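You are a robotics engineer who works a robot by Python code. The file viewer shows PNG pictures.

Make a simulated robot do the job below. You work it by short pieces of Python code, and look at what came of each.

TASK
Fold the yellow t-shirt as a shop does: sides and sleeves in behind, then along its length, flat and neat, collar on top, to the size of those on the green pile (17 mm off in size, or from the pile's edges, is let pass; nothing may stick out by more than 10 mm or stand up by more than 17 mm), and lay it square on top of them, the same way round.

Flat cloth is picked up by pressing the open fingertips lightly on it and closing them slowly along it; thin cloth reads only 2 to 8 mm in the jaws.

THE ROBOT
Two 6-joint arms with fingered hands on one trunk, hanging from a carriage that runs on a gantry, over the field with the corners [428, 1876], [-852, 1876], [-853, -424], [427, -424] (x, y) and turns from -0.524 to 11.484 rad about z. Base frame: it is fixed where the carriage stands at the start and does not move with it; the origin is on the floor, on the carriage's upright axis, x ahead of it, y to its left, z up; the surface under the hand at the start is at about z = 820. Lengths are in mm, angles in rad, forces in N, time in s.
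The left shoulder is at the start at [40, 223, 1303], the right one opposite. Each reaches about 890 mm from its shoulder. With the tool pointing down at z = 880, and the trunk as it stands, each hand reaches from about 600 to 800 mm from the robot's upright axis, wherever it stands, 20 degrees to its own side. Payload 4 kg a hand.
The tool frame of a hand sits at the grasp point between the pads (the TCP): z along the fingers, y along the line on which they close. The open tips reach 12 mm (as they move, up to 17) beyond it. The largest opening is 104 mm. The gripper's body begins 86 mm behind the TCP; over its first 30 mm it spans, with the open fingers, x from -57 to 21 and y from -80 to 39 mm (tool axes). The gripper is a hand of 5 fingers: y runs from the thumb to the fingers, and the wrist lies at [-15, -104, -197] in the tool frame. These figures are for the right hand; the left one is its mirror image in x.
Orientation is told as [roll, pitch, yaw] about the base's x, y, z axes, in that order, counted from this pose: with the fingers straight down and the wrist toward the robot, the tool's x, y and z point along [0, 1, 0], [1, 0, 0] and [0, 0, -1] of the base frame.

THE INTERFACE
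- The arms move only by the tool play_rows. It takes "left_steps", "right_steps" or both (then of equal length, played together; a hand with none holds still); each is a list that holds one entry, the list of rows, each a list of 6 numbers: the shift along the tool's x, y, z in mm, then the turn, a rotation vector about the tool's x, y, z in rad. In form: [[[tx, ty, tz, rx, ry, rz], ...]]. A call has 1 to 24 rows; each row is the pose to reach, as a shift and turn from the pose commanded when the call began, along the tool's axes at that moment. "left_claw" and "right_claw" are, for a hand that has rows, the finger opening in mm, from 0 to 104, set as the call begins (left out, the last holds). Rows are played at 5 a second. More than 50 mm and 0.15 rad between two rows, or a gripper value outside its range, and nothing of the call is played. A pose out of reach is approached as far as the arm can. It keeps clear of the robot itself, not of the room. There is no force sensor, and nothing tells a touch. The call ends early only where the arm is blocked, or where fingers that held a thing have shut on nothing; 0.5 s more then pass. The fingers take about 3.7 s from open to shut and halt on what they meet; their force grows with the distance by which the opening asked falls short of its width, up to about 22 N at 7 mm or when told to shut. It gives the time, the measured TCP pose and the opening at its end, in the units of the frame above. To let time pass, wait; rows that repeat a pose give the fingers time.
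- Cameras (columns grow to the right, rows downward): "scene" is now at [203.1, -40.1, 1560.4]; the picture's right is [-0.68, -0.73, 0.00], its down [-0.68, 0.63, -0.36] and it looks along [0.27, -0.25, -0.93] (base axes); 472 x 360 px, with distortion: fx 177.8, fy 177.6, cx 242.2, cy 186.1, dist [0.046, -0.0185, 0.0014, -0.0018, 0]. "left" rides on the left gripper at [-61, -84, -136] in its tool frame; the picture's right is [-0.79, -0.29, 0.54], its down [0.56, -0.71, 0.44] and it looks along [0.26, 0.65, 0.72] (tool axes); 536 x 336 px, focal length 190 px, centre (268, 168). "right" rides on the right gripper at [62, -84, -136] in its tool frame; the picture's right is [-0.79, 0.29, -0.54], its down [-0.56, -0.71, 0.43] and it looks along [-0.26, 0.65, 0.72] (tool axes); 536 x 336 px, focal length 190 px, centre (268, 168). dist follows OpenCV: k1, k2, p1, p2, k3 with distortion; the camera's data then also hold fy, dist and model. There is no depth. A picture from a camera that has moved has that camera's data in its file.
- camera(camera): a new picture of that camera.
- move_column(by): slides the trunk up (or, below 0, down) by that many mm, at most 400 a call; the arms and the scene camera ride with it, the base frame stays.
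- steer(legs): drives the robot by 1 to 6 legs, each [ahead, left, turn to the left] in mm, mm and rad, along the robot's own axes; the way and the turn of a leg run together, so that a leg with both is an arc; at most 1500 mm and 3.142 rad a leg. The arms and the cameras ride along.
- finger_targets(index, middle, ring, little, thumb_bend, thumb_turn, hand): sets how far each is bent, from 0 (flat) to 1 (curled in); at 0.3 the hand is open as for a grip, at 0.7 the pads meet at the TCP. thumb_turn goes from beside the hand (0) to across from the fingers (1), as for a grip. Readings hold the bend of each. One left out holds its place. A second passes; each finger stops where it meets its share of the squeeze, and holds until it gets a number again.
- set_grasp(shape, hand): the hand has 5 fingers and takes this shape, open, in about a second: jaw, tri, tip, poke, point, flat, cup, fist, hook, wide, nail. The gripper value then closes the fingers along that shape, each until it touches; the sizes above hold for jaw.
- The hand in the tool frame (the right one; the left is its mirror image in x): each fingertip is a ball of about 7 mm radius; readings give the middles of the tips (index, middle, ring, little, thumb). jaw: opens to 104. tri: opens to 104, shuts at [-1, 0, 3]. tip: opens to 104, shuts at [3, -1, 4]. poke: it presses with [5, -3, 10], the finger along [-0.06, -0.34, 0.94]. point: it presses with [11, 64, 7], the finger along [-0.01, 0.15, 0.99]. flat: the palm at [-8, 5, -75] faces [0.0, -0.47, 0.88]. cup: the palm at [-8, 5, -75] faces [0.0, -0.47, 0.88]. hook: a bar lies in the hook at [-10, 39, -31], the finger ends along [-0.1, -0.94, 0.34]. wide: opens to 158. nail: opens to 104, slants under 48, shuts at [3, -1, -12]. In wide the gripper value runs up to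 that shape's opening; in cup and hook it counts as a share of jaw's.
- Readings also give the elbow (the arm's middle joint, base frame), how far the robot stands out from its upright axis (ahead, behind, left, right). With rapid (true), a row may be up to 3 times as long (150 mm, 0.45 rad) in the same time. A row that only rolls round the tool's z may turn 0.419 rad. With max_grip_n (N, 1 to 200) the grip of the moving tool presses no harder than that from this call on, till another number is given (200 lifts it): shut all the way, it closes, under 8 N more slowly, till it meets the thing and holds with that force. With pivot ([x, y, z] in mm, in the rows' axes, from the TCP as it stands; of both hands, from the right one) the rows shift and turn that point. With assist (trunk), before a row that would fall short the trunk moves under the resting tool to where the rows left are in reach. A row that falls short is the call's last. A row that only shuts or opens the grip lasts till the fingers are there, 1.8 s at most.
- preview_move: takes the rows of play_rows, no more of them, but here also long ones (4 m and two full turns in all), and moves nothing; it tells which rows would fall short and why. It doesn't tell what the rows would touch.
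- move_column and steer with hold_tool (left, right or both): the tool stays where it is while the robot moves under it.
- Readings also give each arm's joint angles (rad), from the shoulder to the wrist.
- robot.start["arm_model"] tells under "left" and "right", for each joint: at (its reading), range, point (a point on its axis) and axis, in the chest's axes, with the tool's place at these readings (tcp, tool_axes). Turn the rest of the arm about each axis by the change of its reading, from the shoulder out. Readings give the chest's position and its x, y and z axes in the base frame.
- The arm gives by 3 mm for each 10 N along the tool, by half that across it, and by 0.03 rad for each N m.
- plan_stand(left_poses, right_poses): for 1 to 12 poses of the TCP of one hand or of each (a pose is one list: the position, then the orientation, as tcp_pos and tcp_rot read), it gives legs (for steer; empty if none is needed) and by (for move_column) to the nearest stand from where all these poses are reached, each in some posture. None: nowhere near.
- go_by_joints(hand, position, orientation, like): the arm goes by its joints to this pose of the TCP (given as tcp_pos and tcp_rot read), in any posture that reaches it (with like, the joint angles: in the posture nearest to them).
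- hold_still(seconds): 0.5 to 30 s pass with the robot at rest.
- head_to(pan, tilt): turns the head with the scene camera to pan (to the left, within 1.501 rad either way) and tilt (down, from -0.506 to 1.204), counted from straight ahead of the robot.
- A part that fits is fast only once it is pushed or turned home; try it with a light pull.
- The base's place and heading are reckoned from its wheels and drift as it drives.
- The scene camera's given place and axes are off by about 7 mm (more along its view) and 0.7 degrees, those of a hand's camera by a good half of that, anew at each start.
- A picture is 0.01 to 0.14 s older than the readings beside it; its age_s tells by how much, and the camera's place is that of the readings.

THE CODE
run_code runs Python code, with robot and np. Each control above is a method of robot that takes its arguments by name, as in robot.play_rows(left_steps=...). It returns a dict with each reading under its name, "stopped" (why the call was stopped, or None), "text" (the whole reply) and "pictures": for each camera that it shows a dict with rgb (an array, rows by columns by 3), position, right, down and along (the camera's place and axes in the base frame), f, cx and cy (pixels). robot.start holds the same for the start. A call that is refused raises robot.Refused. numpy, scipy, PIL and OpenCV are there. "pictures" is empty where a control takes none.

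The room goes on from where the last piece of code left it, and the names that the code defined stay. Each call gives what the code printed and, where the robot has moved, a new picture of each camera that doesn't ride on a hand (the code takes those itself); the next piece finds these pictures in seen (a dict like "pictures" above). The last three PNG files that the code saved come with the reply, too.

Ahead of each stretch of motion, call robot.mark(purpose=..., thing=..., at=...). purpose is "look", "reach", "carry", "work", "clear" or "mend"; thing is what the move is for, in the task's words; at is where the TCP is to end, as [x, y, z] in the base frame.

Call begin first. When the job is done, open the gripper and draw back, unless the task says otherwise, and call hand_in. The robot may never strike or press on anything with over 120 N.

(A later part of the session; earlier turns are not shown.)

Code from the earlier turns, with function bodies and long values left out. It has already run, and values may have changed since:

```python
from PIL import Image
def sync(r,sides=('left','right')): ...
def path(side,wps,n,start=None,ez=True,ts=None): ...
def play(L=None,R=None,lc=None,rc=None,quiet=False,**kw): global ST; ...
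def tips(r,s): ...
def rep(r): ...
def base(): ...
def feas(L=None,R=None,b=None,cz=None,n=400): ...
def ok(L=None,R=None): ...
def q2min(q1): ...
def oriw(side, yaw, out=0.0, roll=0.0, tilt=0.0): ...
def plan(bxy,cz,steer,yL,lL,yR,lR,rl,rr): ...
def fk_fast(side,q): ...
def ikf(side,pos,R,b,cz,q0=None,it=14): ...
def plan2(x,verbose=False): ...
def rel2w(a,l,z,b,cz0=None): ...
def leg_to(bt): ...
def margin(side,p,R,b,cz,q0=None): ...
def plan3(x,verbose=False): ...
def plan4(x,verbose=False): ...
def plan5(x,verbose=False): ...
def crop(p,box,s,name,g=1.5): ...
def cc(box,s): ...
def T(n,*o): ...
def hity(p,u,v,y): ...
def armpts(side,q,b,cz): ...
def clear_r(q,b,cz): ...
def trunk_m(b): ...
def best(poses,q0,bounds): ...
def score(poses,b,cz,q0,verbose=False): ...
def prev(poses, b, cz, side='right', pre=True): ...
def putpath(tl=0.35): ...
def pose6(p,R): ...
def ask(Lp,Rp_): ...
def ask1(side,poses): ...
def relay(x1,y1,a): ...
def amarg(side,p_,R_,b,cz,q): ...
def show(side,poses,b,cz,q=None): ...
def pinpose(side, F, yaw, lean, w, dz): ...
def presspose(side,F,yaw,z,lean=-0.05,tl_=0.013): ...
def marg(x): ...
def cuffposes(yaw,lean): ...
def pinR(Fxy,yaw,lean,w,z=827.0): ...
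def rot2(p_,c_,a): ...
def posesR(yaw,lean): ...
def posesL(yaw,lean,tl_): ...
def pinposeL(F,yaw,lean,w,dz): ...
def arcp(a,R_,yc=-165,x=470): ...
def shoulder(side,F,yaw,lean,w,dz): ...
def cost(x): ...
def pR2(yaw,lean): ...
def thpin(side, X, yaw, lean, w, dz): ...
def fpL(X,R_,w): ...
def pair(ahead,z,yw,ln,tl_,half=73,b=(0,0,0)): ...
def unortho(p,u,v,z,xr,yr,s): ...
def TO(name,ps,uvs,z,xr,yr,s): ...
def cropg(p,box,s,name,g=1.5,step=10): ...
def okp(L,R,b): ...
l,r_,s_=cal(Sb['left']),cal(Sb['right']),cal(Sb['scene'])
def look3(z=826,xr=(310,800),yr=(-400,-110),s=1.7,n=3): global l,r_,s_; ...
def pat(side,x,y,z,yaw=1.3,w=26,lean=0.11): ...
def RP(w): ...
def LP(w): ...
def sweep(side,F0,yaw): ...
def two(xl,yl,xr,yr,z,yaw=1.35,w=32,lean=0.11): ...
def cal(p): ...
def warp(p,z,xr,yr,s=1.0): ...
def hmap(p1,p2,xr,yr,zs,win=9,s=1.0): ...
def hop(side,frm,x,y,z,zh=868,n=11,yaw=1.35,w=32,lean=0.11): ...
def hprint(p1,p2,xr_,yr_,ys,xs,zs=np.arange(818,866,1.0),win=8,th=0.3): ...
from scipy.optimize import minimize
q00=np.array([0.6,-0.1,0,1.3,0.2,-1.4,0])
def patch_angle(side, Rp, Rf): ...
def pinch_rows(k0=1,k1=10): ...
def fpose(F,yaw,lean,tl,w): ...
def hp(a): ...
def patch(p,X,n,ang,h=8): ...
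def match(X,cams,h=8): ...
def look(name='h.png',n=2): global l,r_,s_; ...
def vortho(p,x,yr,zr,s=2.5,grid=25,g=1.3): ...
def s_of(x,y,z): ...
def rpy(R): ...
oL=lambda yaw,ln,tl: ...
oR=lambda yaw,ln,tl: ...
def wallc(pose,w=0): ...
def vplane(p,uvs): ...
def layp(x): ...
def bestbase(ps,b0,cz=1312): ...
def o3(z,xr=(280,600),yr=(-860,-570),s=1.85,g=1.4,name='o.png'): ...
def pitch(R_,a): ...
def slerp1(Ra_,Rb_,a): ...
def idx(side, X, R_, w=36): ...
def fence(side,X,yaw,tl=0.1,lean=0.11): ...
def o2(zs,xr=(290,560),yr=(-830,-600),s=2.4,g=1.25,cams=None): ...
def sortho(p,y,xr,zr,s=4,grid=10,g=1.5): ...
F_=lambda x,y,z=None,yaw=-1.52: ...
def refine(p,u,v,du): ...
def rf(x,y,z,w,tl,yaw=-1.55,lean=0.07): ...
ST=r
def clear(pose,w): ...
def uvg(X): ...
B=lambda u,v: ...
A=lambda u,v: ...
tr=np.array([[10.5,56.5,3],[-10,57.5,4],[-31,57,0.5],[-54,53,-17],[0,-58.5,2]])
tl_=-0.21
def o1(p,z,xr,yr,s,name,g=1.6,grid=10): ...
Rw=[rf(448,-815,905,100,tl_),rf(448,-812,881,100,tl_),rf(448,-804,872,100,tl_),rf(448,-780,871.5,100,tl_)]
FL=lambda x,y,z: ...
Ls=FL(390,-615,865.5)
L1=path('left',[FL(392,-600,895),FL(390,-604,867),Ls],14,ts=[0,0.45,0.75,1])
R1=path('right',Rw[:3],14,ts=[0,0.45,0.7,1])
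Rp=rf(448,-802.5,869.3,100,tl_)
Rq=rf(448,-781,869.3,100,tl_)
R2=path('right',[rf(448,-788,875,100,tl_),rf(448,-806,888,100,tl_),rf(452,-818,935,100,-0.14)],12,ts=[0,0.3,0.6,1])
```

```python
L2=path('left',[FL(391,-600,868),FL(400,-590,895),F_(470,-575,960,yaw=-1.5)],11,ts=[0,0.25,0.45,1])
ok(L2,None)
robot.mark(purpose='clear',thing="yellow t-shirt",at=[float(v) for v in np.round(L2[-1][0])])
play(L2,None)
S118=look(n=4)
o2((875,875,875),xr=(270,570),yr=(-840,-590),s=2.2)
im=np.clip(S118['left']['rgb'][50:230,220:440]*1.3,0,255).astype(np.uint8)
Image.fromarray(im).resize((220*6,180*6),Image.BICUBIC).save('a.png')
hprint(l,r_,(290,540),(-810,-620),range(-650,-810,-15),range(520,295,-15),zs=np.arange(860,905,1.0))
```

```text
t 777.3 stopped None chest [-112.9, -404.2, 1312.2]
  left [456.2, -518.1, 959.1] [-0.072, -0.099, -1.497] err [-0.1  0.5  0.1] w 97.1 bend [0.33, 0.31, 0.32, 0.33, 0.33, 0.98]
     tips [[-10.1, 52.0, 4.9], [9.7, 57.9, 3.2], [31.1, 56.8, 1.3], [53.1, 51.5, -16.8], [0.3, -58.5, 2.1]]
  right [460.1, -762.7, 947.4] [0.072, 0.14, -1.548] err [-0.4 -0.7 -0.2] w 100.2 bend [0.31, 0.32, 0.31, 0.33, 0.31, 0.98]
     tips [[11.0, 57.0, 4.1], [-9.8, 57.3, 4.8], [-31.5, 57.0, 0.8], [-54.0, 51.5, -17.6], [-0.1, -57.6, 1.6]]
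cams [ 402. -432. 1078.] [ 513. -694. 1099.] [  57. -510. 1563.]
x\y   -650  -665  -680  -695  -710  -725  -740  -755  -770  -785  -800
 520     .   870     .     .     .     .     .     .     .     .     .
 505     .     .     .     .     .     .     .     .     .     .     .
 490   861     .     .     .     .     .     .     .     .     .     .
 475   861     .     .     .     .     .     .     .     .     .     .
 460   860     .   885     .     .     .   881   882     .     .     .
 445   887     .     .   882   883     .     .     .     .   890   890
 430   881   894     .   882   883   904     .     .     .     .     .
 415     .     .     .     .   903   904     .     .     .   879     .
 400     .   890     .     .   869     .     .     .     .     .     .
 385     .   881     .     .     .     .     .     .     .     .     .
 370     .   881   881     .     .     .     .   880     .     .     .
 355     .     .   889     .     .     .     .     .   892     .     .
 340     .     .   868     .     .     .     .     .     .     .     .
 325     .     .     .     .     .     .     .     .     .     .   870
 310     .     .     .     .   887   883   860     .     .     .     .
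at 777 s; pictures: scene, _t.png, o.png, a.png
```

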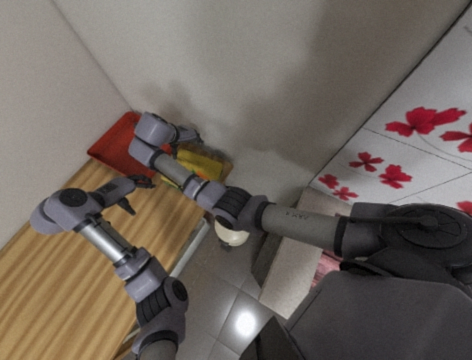

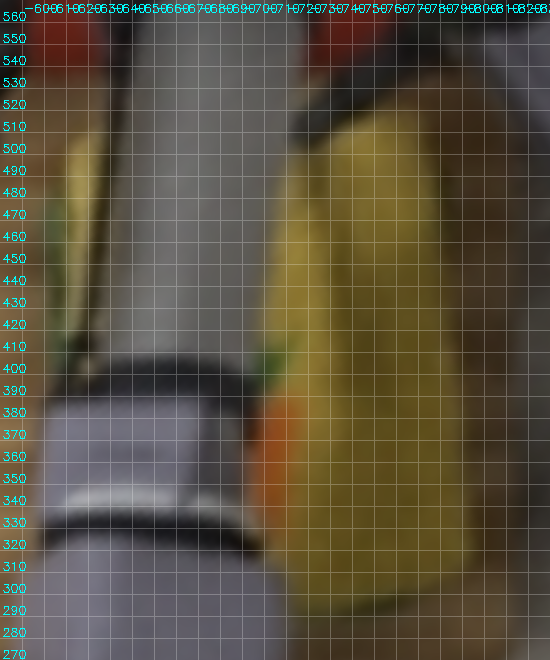

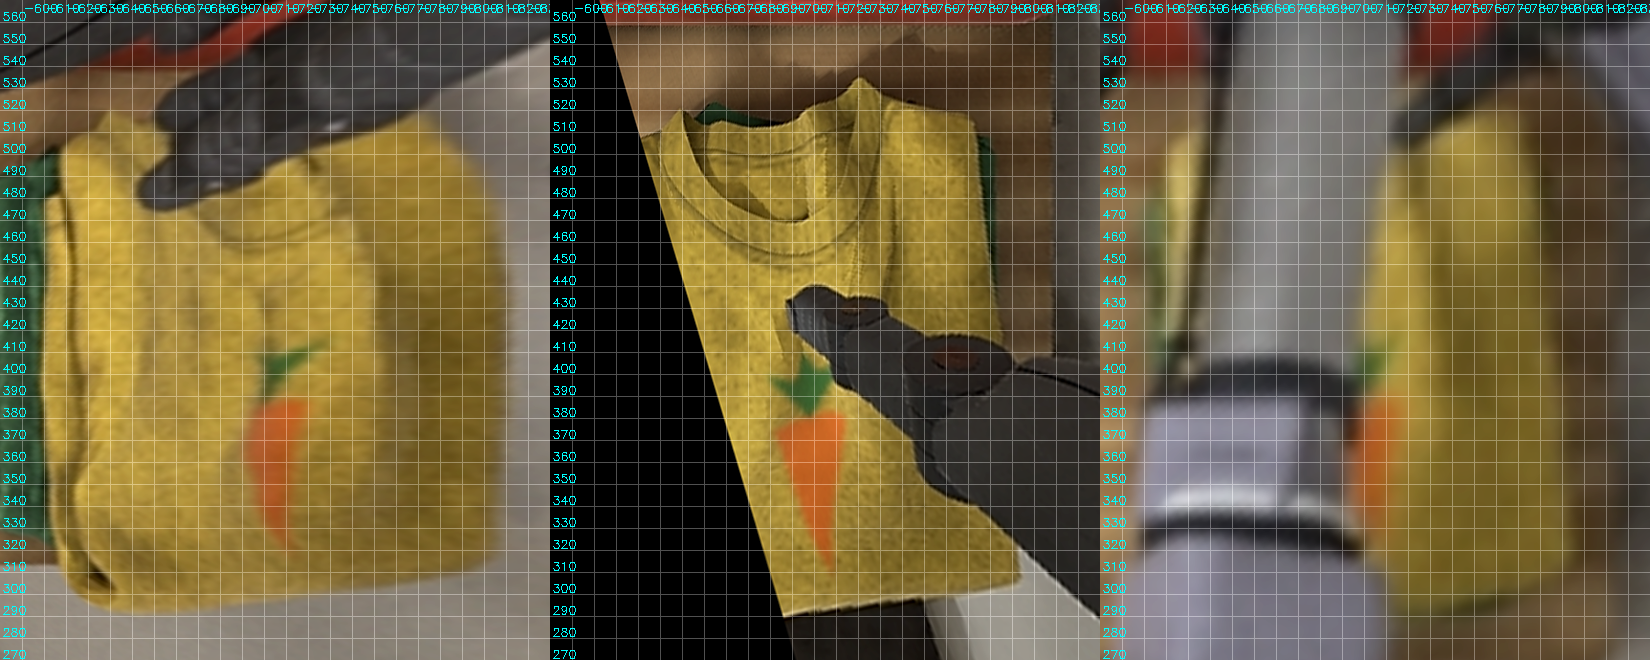

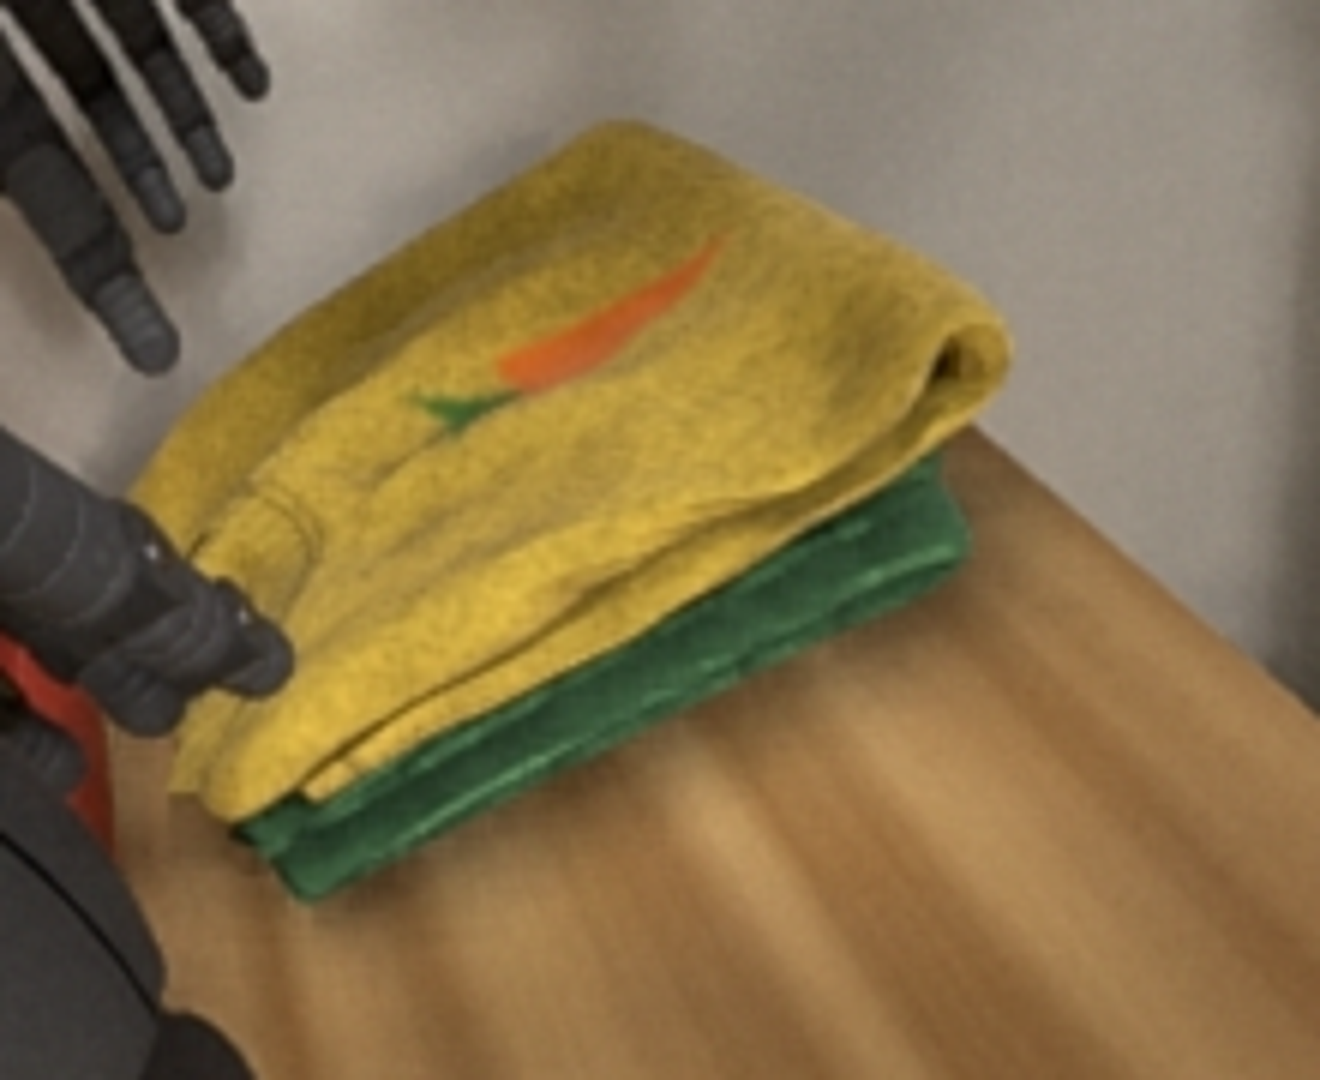

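```python
tq=-0.12
P0=rf(493,-768,905,100,tq,lean=0.02); P1=rf(493,-764,877,100,tq,lean=0.02); P2=rf(490,-783,877,100,tq,lean=0.02)
R1=path('right',[P0,P1],10,ts=[0,0.6,1]); R2=path('right',[P2],9,start=P1)
print(np.round(P1[0]+tr@P1[1].T,1))
ok(None,R1+R2)
robot.mark(purpose='reach',thing="yellow t-shirt's right shoulder",at=[float(v) for v in np.round(P1[0])])
play(None,R1,quiet=True)
print(np.round(tips(ST,'right'),1))
robot.mark(purpose='work',thing="yellow t-shirt's right shoulder",at=[float(v) for v in np.round(P2[0])])
play(None,R2)
print(np.round(tips(ST,'right'),1))
S119=look(n=2)
o2((875,875,875),xr=(270,570),yr=(-840,-590),s=2.2)
```

```text
[[ 513.5 -763.2  878.5]
 [ 493.  -764.5  876.9]
 [ 471.9 -764.8  880.1]
 [ 448.6 -763.4  897.5]
 [ 500.6 -649.4  893. ]]
Traceback (most recent call last):
  File "code398", line 5, in <module>
    ok(None,R1+R2)
    ~~^^^^^^^^^^^^
  File "code20", line 8, in ok
    if 'every row is in reach' not in t: raise Exception(t)
                                         ^^^^^^^^^^^^^^^^^^
Exception: right hand would fall short: row 8, 9, 10, 11, 12, 13, 14, 15, 16, 17, 18, 19 (row 8: joint 2, 3 at its end (1 is at the shoulder); short by 7.0 mm and 0.0 rad; another posture of the arm reaches the last pose; with assist the robot looks for a place from which the rows are in reach)
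at 777 s; pictures: scene
```

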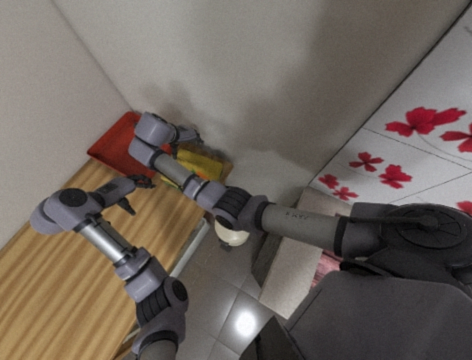

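```python
for w,yaw,tq,le in [(100,-1.3,-0.15,0.04),(60,-1.55,-0.2,0.02),(60,-1.4,-0.2,0.04),(60,-1.3,-0.2,0.04),(100,-1.55,-0.21,0.05)]:
    P0=rf(493,-768,905,w,tq,yaw,le); P1=rf(493,-764,877,w,tq,yaw,le); P2=rf(490,-783,877,w,tq,yaw,le)
    R1=path('right',[P0,P1],10,ts=[0,0.6,1]); R2=path('right',[P2],9,start=P1)
    print(w,yaw,tq,feas(None,R1+R2)[:200])
```

```text
100 -1.3 -0.15 right hand would fall short: row 5, 6, 7, 8, 9, 10, 11 (row 5: the arm would meet the robot's body; short by 6.0 mm and 0.035 rad; another posture of the arm reaches the last pose; with assist the rob
60 -1.55 -0.2 right hand would fall short: row 8, 9, 10, 11, 12, 13, 14, 15, 16, 17, 18, 19 (row 8: joint 3 at its end (1 is at the shoulder); short by 6.0 mm and 0.0 rad; another posture of the arm reaches the las
60 -1.4 -0.2 every row is in reach
60 -1.3 -0.2 every row is in reach
100 -1.55 -0.21 every row is in reach
at 777 s; pictures: scene
```

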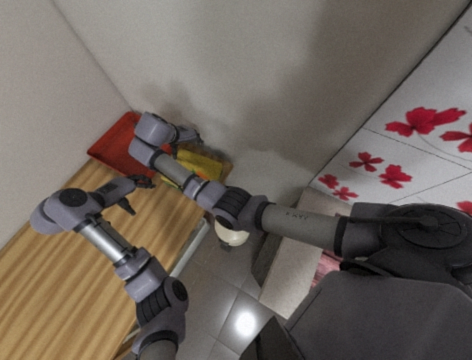

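```python
w,yaw,tq,le=100,-1.55,-0.21,0.05
P0=rf(493,-768,905,w,tq,yaw,le); P1=rf(493,-764,877,w,tq,yaw,le); P2=rf(490,-783,877,w,tq,yaw,le)
R1=path('right',[P0,P1],10,ts=[0,0.6,1]); R2=path('right',[P2],9,start=P1)
ok(None,R1+R2)
robot.mark(purpose='reach',thing="yellow t-shirt's right shoulder",at=[float(v) for v in np.round(P1[0])])
play(None,R1,quiet=True)
print(np.round(tips(ST,'right'),1))
robot.mark(purpose='work',thing="yellow t-shirt's right shoulder",at=[float(v) for v in np.round(P2[0])])
play(None,R2)
print(np.round(tips(ST,'right'),1))
S119=look(n=2)
o2((875,875,875),xr=(270,570),yr=(-840,-590),s=2.2)
```

```text
[[ 513.2 -765.2  878.4]
 [ 492.4 -765.5  876.7]
 [ 470.7 -766.5  879.8]
 [ 447.2 -764.7  897.8]
 [ 500.  -653.6  903.6]]
t 782.4 stopped None chest [-112.8, -404.1, 1312.2]
  left [456.6, -518.3, 959.2] [-0.07, -0.101, -1.497] err [0.3 0.3 0.2] w 97.1 bend [0.33, 0.31, 0.32, 0.33, 0.33, 0.98]
     tips [[-10.1, 52.0, 4.9], [9.7, 57.9, 3.2], [31.1, 56.8, 1.3], [53.1, 51.5, -16.8], [0.3, -58.5, 2.1]]
  right [498.6, -728.9, 893.6] [0.045, 0.204, -1.553] err [-0.  -0.9  0.3] w 101.0 bend [0.31, 0.32, 0.32, 0.33, 0.31, 0.98]
     tips [[11.0, 57.0, 4.1], [-10.1, 56.4, 5.7], [-31.4, 57.3, 0.7], [-54.0, 51.5, -17.6], [-0.1, -57.6, 1.6]]
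[[ 510.8 -783.8  878.5]
 [ 489.7 -783.1  876.2]
 [ 468.3 -785.1  879.9]
 [ 444.8 -783.4  898. ]
 [ 497.6 -672.2  903.7]]
cams [ 403. -432. 1078.] [ 555. -670. 1048.] [  57. -510. 1563.]
at 783 s; pictures: scene, h.png, _t.png, o.png
```

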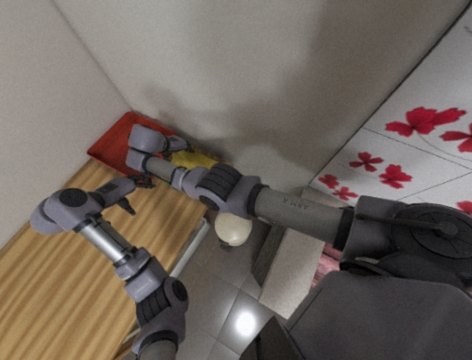

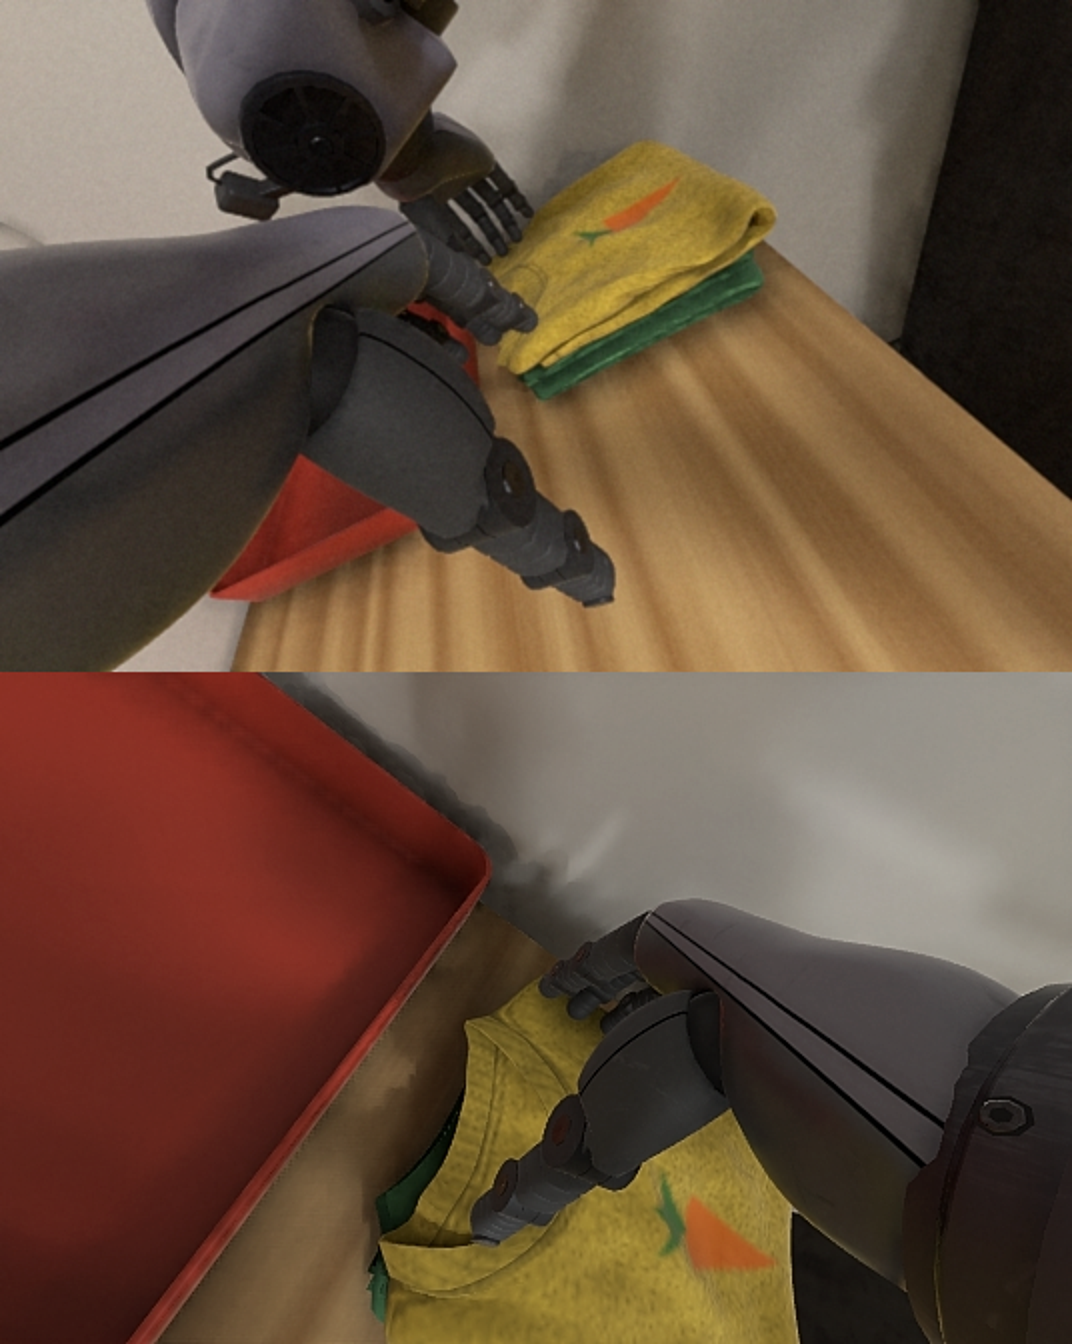

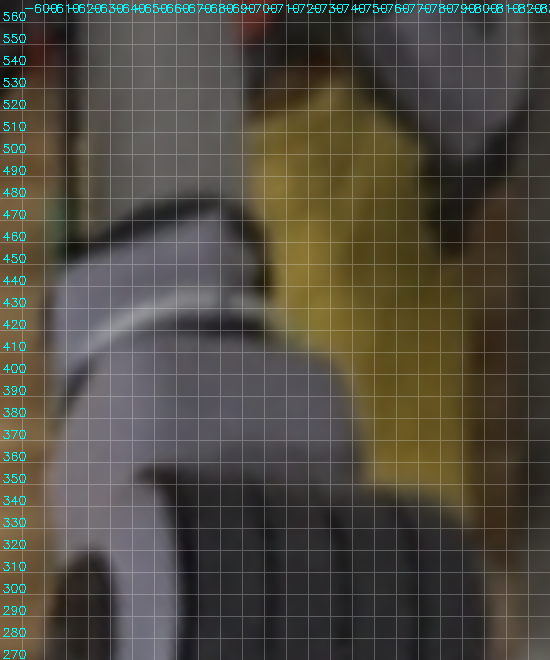

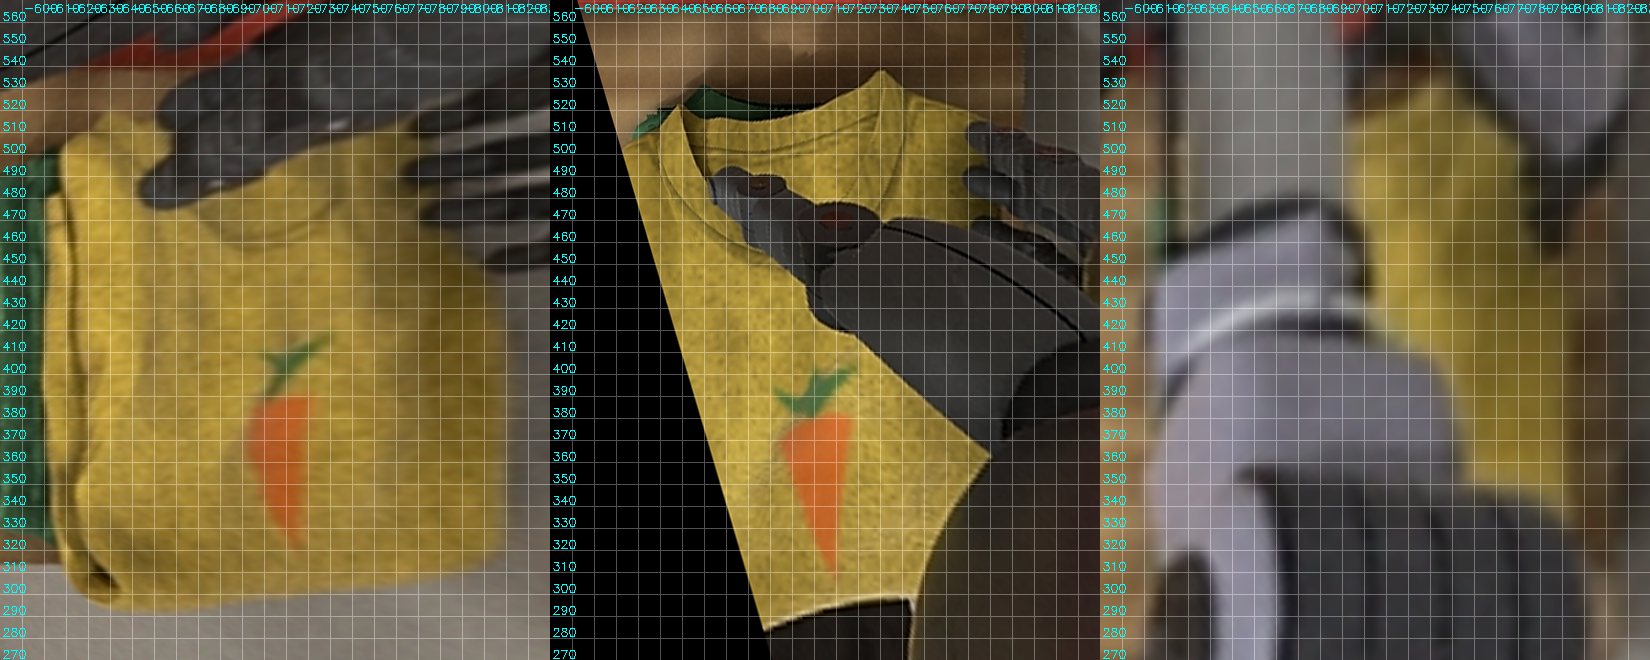

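```python
P3=rf(488.5,-790,876,w,tq,yaw,le)
R1=path('right',[P3],5); R2=path('right',[rf(488.5,-790,893,w,tq,yaw,le),rf(460,-812,945,100,-0.14)],11,start=P3,ts=[0,0.4,1])
ok(None,R1+R2)
play(None,R1,quiet=True)
robot.mark(purpose='clear',thing="yellow t-shirt",at=[float(v) for v in np.round(R2[-1][0])])
play(None,R2)
S120=look(n=4)
o2((875,875,875),xr=(270,570),yr=(-840,-590),s=2.2)
o1(r_,872,(290,560),(-840,-620),4,'a.png',g=1.7);
```

```text
t 787.0 stopped None chest [-112.8, -404.2, 1312.2]
  left [456.6, -518.4, 959.2] [-0.07, -0.101, -1.497] err [0.3 0.2 0.2] w 97.1 bend [0.33, 0.31, 0.32, 0.33, 0.33, 0.98]
     tips [[-10.1, 52.0, 4.9], [9.7, 57.9, 3.2], [31.1, 56.8, 1.3], [53.1, 51.5, -16.8], [0.3, -58.5, 2.1]]
  right [468.1, -756.7, 957.8] [0.066, 0.143, -1.55] err [-0.4 -0.7  0.2] w 100.2 bend [0.31, 0.32, 0.32, 0.33, 0.31, 0.98]
     tips [[11.0, 57.0, 4.1], [-10.3, 56.6, 4.8], [-30.6, 56.4, 0.2], [-54.0, 51.5, -17.6], [-0.1, -57.6, 1.6]]
cams [ 403. -432. 1078.] [ 521. -689. 1110.] [  57. -510. 1563.]
at 787 s; pictures: scene, o.png, _t.png, a.png
```

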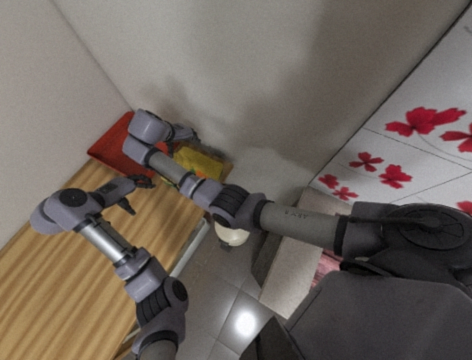

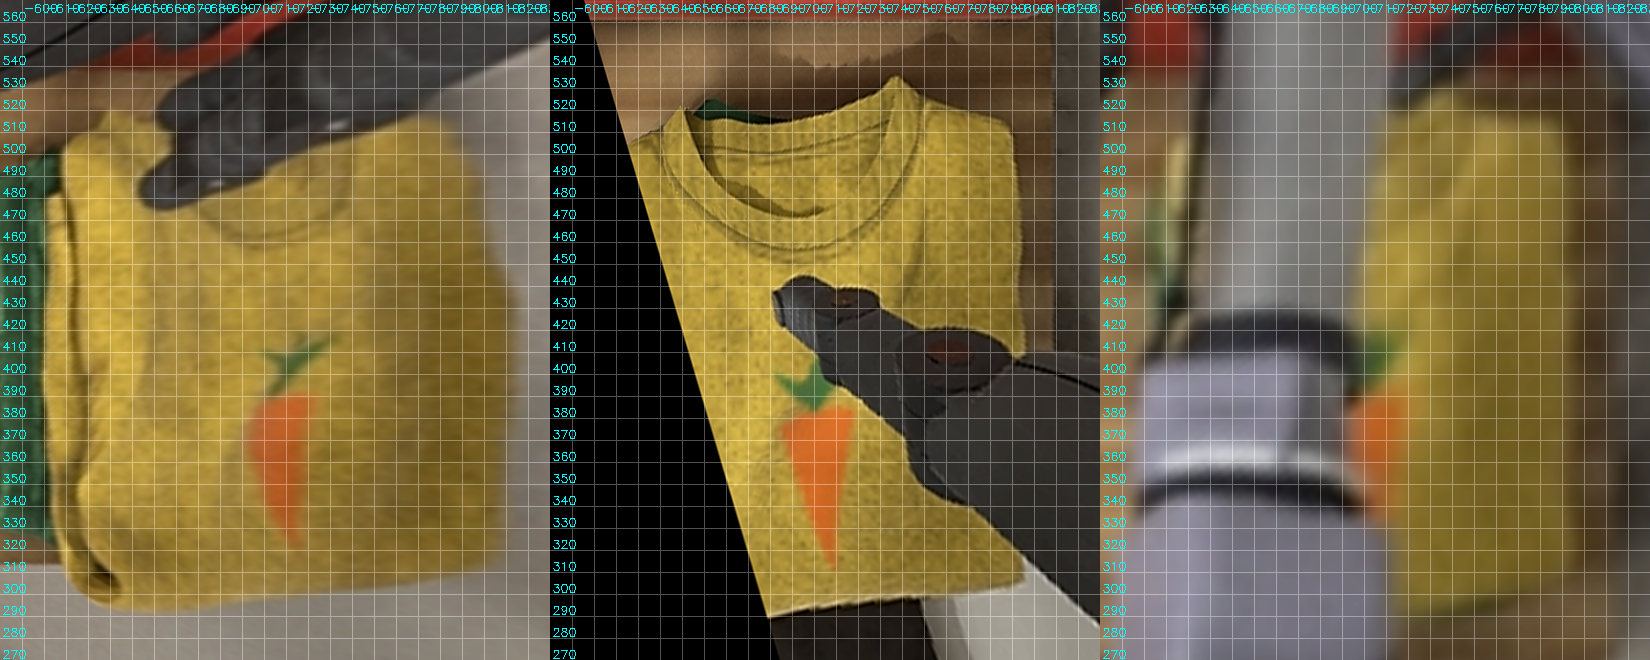

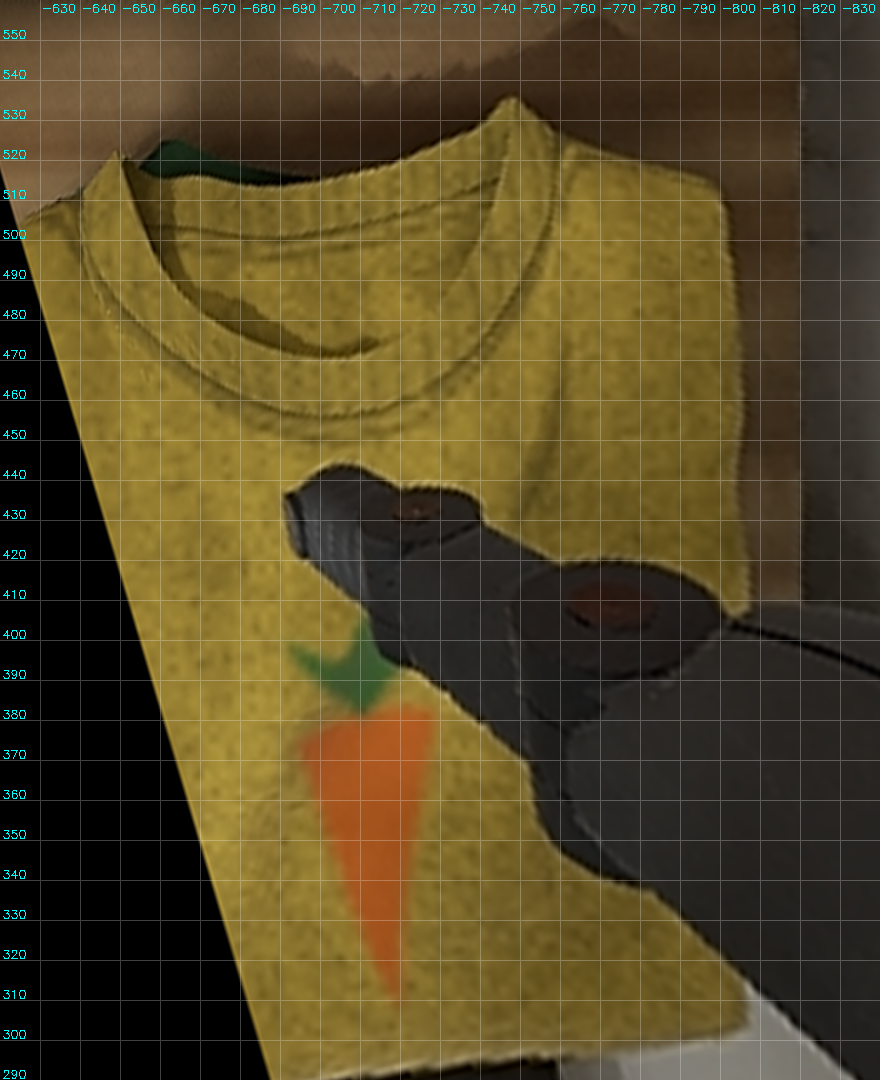

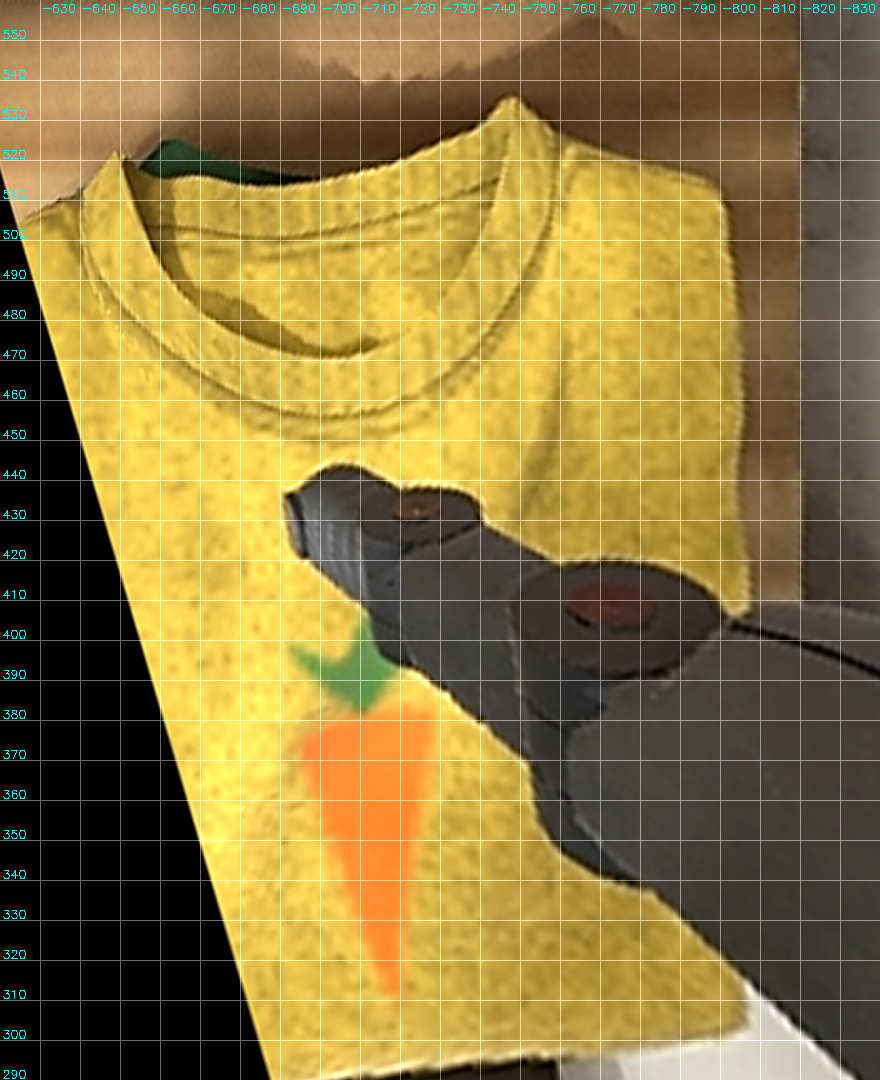

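```python
print(ST['right_joints'] if 'right_joints' in ST else [k for k in ST.keys()])
a=o1(l,863,(280,530),(-660,-590),5,None,g=1.3); b=o1(l,873,(280,530),(-660,-590),5,None,g=1.3)
Image.fromarray(np.hstack([a,b])).save('b.png')
```

```text
['stopped', 'text', 't', 'left_tcp_pos', 'left_tcp_rot', 'left_width', 'left_shape', 'left_bend', 'left_fingertips', 'left_joint angles', 'left_elbow', 'right_tcp_pos', 'right_tcp_rot', 'right_width', 'right_shape', 'right_bend', 'right_fingertips', 'right_joint angles', 'right_elbow', "right joints allow a turn about the tool's z of", 'trunk travel left (down, up)', 'robot x, y, heading', 'stands out', 'chest position', 'chest axes', 'head pan, tilt', 'pictures']
at 787 s; pictures: _t.png, b.png
```

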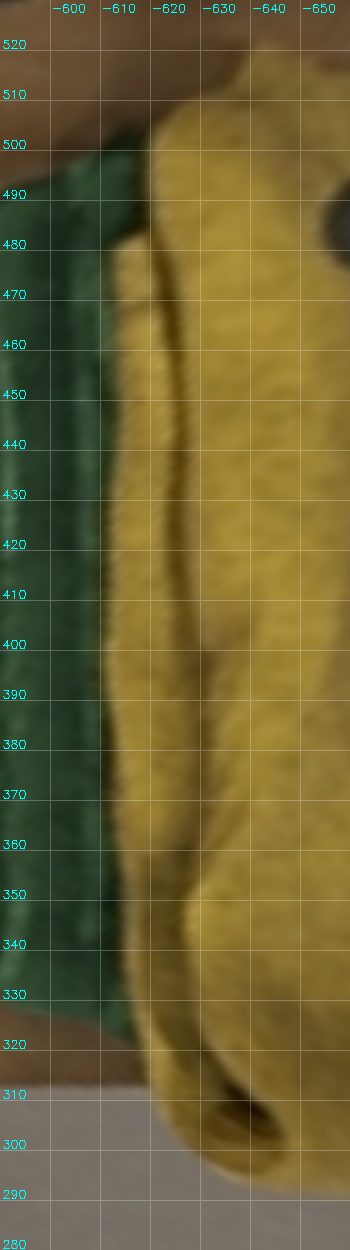

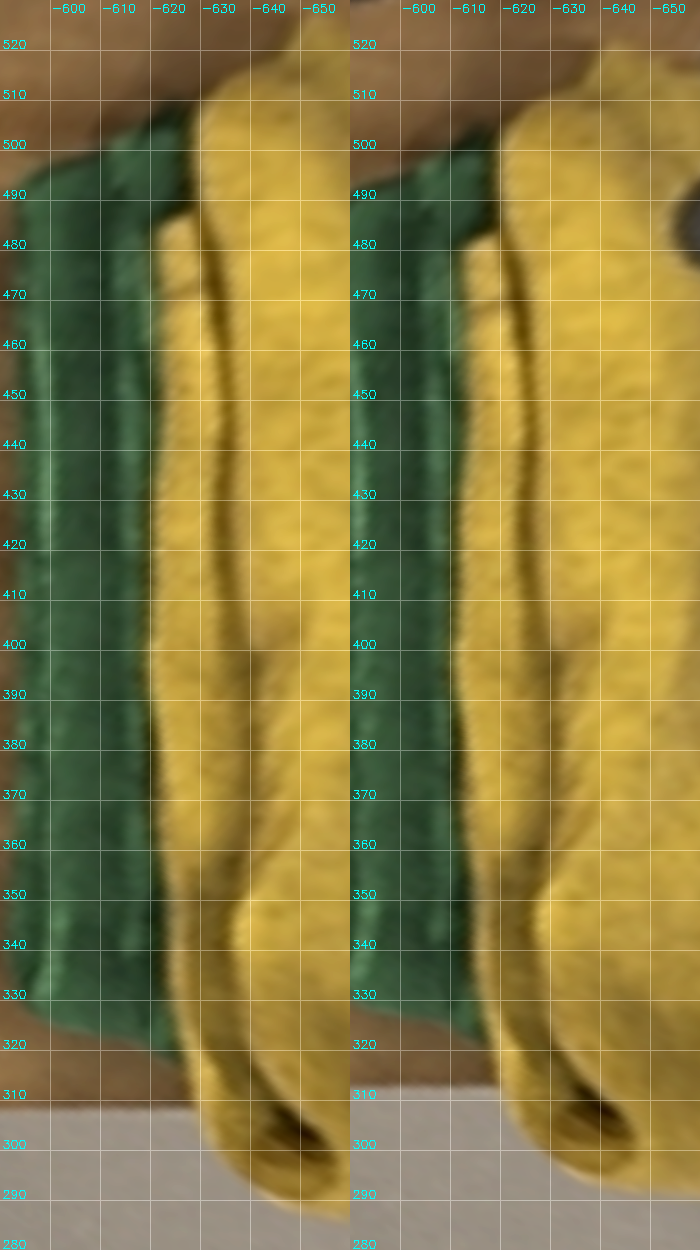

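```python
def two(x,y,zF,zT,yaw=-1.5,lean=0.07):
    tl=(2.9-(zT-zF))/114.6
    R_=oR(yaw,lean,tl); m=R_@np.array([-10,57,4.5])
    return (np.array([x,y,zF-m[2]]),R_)
poses=[two(395,-715,878,875.5),two(368,-715,878,875.5),two(262,-715,870,870,-1.43),two(305,-715,870,870,-1.43),two(300,-715,920,920,-1.43)]
for P in poses[:3]: print(np.round(P[0]+tr@P[1].T,1))
res=[]
for bx in (-220,-250,-280,-310):
    for by in (-415,-380,-340):
        for h in (-0.2,-0.3,-0.4,-0.5):
            m=min(amarg('right',*P,(bx,by,h),1312,q00)[0] for P in poses); res.append((round(m,1),bx,by,h))
res.sort(reverse=True); print(res[:14])
print(ST['right_joint angles'],ST['left_joint angles'])
```

```text
[[ 409.7 -770.6  880.9]
 [ 389.4 -773.2  878.5]
 [ 368.2 -774.1  880.5]
 [ 343.8 -771.1  896.2]
 [ 391.  -656.8  875.7]]
[[ 382.7 -770.6  880.9]
 [ 362.4 -773.2  878.5]
 [ 341.2 -774.1  880.5]
 [ 316.8 -771.1  896.2]
 [ 364.  -656.8  875.7]]
[[ 280.5 -769.5  872.9]
 [ 260.5 -773.4  870.5]
 [ 239.4 -775.8  872.5]
 [ 214.9 -774.9  888.3]
 [ 253.9 -657.1  870.3]]
[(np.float64(-15.3), -220, -340, -0.2), (np.float64(-48.0), -220, -340, -0.3), (np.float64(-48.9), -250, -340, -0.2), (np.float64(-53.2), -220, -380, -0.2), (np.float64(-70.9), -250, -415, -0.2), (np.float64(-78.2), -280, -415, -0.2), (np.float64(-85.8), -220, -415, -0.2), (np.float64(-85.8), -250, -380, -0.2), (np.float64(-88.2), -220, -380, -0.3), (np.float64(-97.3), -250, -415, -0.3), (np.float64(-100.2), -220, -340, -0.5), (np.float64(-103.2), -280, -380, -0.2), (np.float64(-113.6), -310, -415, -0.2), (np.float64(-119.4), -220, -415, -0.3)]
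[0.841, -0.339, 0.0, 0.859, -0.719, -1.595, 1.431] [0.588, -0.187, 0.0, 1.515, 0.536, -1.756, -0.878]
at 787 s; pictures: none, as the robot has not moved
```

```python
qn=np.array(ST['right_joint angles'])
show('right',poses,base(),1312,qn)
def scan(poses,side='right',q=None,bxs=(-110,-160,-210,-260,-310),bys=(-415,-350,-290),hs=(0.1,-0.05,-0.2,-0.35,-0.5)):
    res=[]
    for bx in bxs:
        for by in bys:
            for h in hs:
                m=min(amarg(side,*P,(bx,by,h),1312,qn if q is None else q)[0] for P in poses); res.append((round(float(m),1),bx,by,h))
    res.sort(reverse=True); print(res[:10])
scan(poses[:2]); scan(poses[2:4]); scan(poses)
```

```text
r [ 395. -715.  880.] [ 0.45 -0.47  0.    1.11 -1.1  -1.42  1.44] m -96 lim 0 elb [  56. -531. 1050.] wr [ 358. -604. 1071.]
r [ 368. -715.  880.] [ 0.36 -0.49  0.    1.24 -1.12 -1.42  1.38] m -119 lim 0 elb [  34. -517. 1039.] wr [ 331. -604. 1071.]
r [ 262. -715.  874.] [ 0.02 -0.57  0.    1.68 -1.14 -1.3   1.12] m -154 lim 0 elb [ -52. -462. 1024.] wr [ 218. -611. 1067.]
r [ 305. -715.  874.] [ 0.15 -0.54  0.    1.53 -1.12 -1.34  1.19] m -139 lim 0 elb [ -20. -485. 1024.] wr [ 261. -611. 1067.]
r [ 300. -715.  924.] [ 0.17 -0.6   0.    1.65 -1.16 -1.41  1.06] m -163 lim 0 elb [  -9. -470. 1037.] wr [ 256. -611. 1117.]
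[(39.9, -260, -290, 0.1), (36.5, -260, -415, 0.1), (34.8, -260, -350, 0.1), (32.2, -210, -350, -0.2), (27.8, -210, -290, -0.05), (27.3, -210, -290, -0.2), (25.5, -210, -350, -0.05), (21.1, -210, -415, -0.05), (20.6, -160, -290, -0.2), (12.2, -160, -290, -0.35)]
[(27.6, -310, -350, -0.2), (19.2, -310, -290, -0.05), (19.2, -310, -290, -0.2), (16.7, -310, -350, -0.05), (16.1, -310, -415, -0.05), (12.9, -260, -290, -0.2), (9.6, -260, -290, -0.35), (1.9, -310, -290, 0.1), (-2.4, -310, -415, 0.1), (-3.7, -310, -350, 0.1)]
[(-7.6, -260, -290, -0.05), (-8.7, -260, -350, -0.05), (-11.0, -210, -290, -0.2), (-16.1, -260, -290, 0.1), (-18.7, -260, -415, -0.05), (-21.8, -260, -415, 0.1), (-23.4, -260, -350, 0.1), (-25.4, -110, -290, 0.1), (-25.4, -210, -290, 0.1), (-25.9, -210, -290, -0.05)]
at 787 s; pictures: none, as the robot has not moved
```

```python
def twoI(x,y,zI,zT,yaw=-1.45,lean=-0.12):
    # index and thumb heights
    best=None
    for tl in np.linspace(-0.2,0.2,401):
        R_=oR(yaw,lean,tl); d=(R_@(tr[4]-tr[0]))[2]
        if best is None or abs(d-(zT-zI))<best[0]: best=(abs(d-(zT-zI)),R_)
    R_=best[1]; m=R_@tr[0]
    return (np.array([x,y,zI-m[2]]),R_)
poses=[two(385,-715,878,875.5,-1.5,0.09),two(358,-715,878,875.5,-1.5,0.09),twoI(262,-715,870,870,-1.6),twoI(303,-715,870,870,-1.6),twoI(265,-715,915,915,-1.6)]
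print(np.round(poses[2][0]+tr@poses[2][1].T,1))
def cost(v): return -min(amarg('right',*P,(v[0],max(v[1],-415),v[2]/600),1312,qn)[0] for P in poses)
for b0 in [(-250,-350,-0.05),(-230,-300,-0.15)]:
    s=minimize(cost,[b0[0],b0[1],b0[2]*600],method='Nelder-Mead',options=dict(xatol=1,fatol=0.3,maxfev=120,initial_simplex=np.array([b0[0],b0[1],b0[2]*600])+np.r_[np.zeros((1,3)),20*np.eye(3)]))
    bb=(round(s.x[0]),round(s.x[1]),round(s.x[2]/600,3)); print(bb,-s.fun); show('right',poses,bb,1312,qn)
```

```text
[[ 270.4 -771.8  870. ]
 [ 249.9 -772.2  871.5]
 [ 229.5 -771.   877.5]
 [ 208.9 -766.   897.5]
 [ 263.5 -656.6  869.9]]
(-203, -263, np.float64(-0.272)) 25.992884904729465
r [ 385. -715.  881.] [ 0.81 -0.15  0.    0.63 -0.79 -1.26  1.53] m 26 lim 1 elb [  47. -513. 1100.] wr [ 344. -604. 1071.]
r [ 358. -715.  881.] [ 0.69 -0.15  0.    0.85 -0.78 -1.32  1.45] m 59 lim 1 elb [  21. -505. 1070.] wr [ 317. -604. 1071.]
r [ 262. -715.  873.] [ 0.54 -0.13  0.    1.1  -0.79 -1.61  1.31] m 26 lim 7 elb [ -17. -498. 1036.] wr [ 274. -607. 1069.]
r [ 303. -715.  873.] [ 0.69 -0.14  0.    0.85 -0.78 -1.55  1.4 ] m 58 lim 7 elb [  19. -507. 1068.] wr [ 315. -607. 1069.]
r [ 265. -715.  918.] [ 0.58 -0.14  0.    1.19 -0.8  -1.7   1.23] m 34 lim 7 elb [  -7. -498. 1044.] wr [ 277. -607. 1114.]
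(-186, -261, np.float64(-0.34)) 27.20226126914314
r [ 385. -715.  881.] [ 0.8  -0.2   0.    0.63 -0.83 -1.24  1.51] m 27 lim 1 elb [  49. -507. 1100.] wr [ 344. -604. 1071.]
r [ 358. -715.  881.] [ 0.69 -0.2   0.    0.85 -0.82 -1.3   1.43] m 46 lim 0 elb [  24. -498. 1070.] wr [ 317. -604. 1071.]
r [ 262. -715.  873.] [ 0.54 -0.19  0.    1.1  -0.84 -1.58  1.28] m 28 lim 7 elb [ -13. -488. 1038.] wr [ 274. -607. 1069.]
r [ 303. -715.  873.] [ 0.68 -0.2   0.    0.85 -0.83 -1.53  1.38] m 48 lim 0 elb [  22. -499. 1069.] wr [ 315. -607. 1069.]
r [ 265. -715.  918.] [ 0.57 -0.21  0.    1.18 -0.85 -1.67  1.2 ] m 29 lim 0 elb [  -3. -487. 1045.] wr [ 277. -607. 1114.]
at 787 s; pictures: none, as the robot has not moved
```

```python
bt=(-195,-262,-0.305)
print(okp(None,[poses[0]],bt)[:200])
lg=leg_to(bt); print(lg)
robot.mark(purpose='reach',thing="yellow t-shirt's top half",at=[385.0,-715.0,881.0])
r=robot.steer(legs=[lg]); ST=r; sync(r); rep(r); print(base())
S121=look(n=4)
o2((875,875,875),xr=(270,570),yr=(-840,-590),s=2.2)
```

```text
OK
[-121.78022522409405, 109.60658872750356, 0.019000000000000017]
t 788.7 stopped None chest [-195.4, -262.9, 1312.2]
  left [376.1, -365.7, 959.0] [-0.07, -0.101, -1.478] err [0. 0. 0.] w 97.1 bend [0.33, 0.31, 0.32, 0.33, 0.33, 0.98]
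     tips [[-10.1, 52.0, 4.9], [9.7, 57.9, 3.2], [31.1, 56.8, 1.3], [53.1, 51.5, -16.8], [0.3, -58.5, 2.1]]
  right [392.4, -603.3, 957.2] [0.068, 0.141, -1.531] err [0. 0. 0.] w 100.2 bend [0.31, 0.32, 0.32, 0.33, 0.31, 0.98]
     tips [[11.0, 57.0, 4.1], [-10.3, 56.6, 4.8], [-30.6, 56.4, 0.2], [-54.0, 51.5, -17.6], [-0.1, -57.6, 1.6]]
(-196.2, -261.4, -0.298)
cams [ 320. -280. 1078.] [ 444. -534. 1109.] [ -23. -366. 1563.]
at 789 s; pictures: scene, h.png, _t.png, o.png
```

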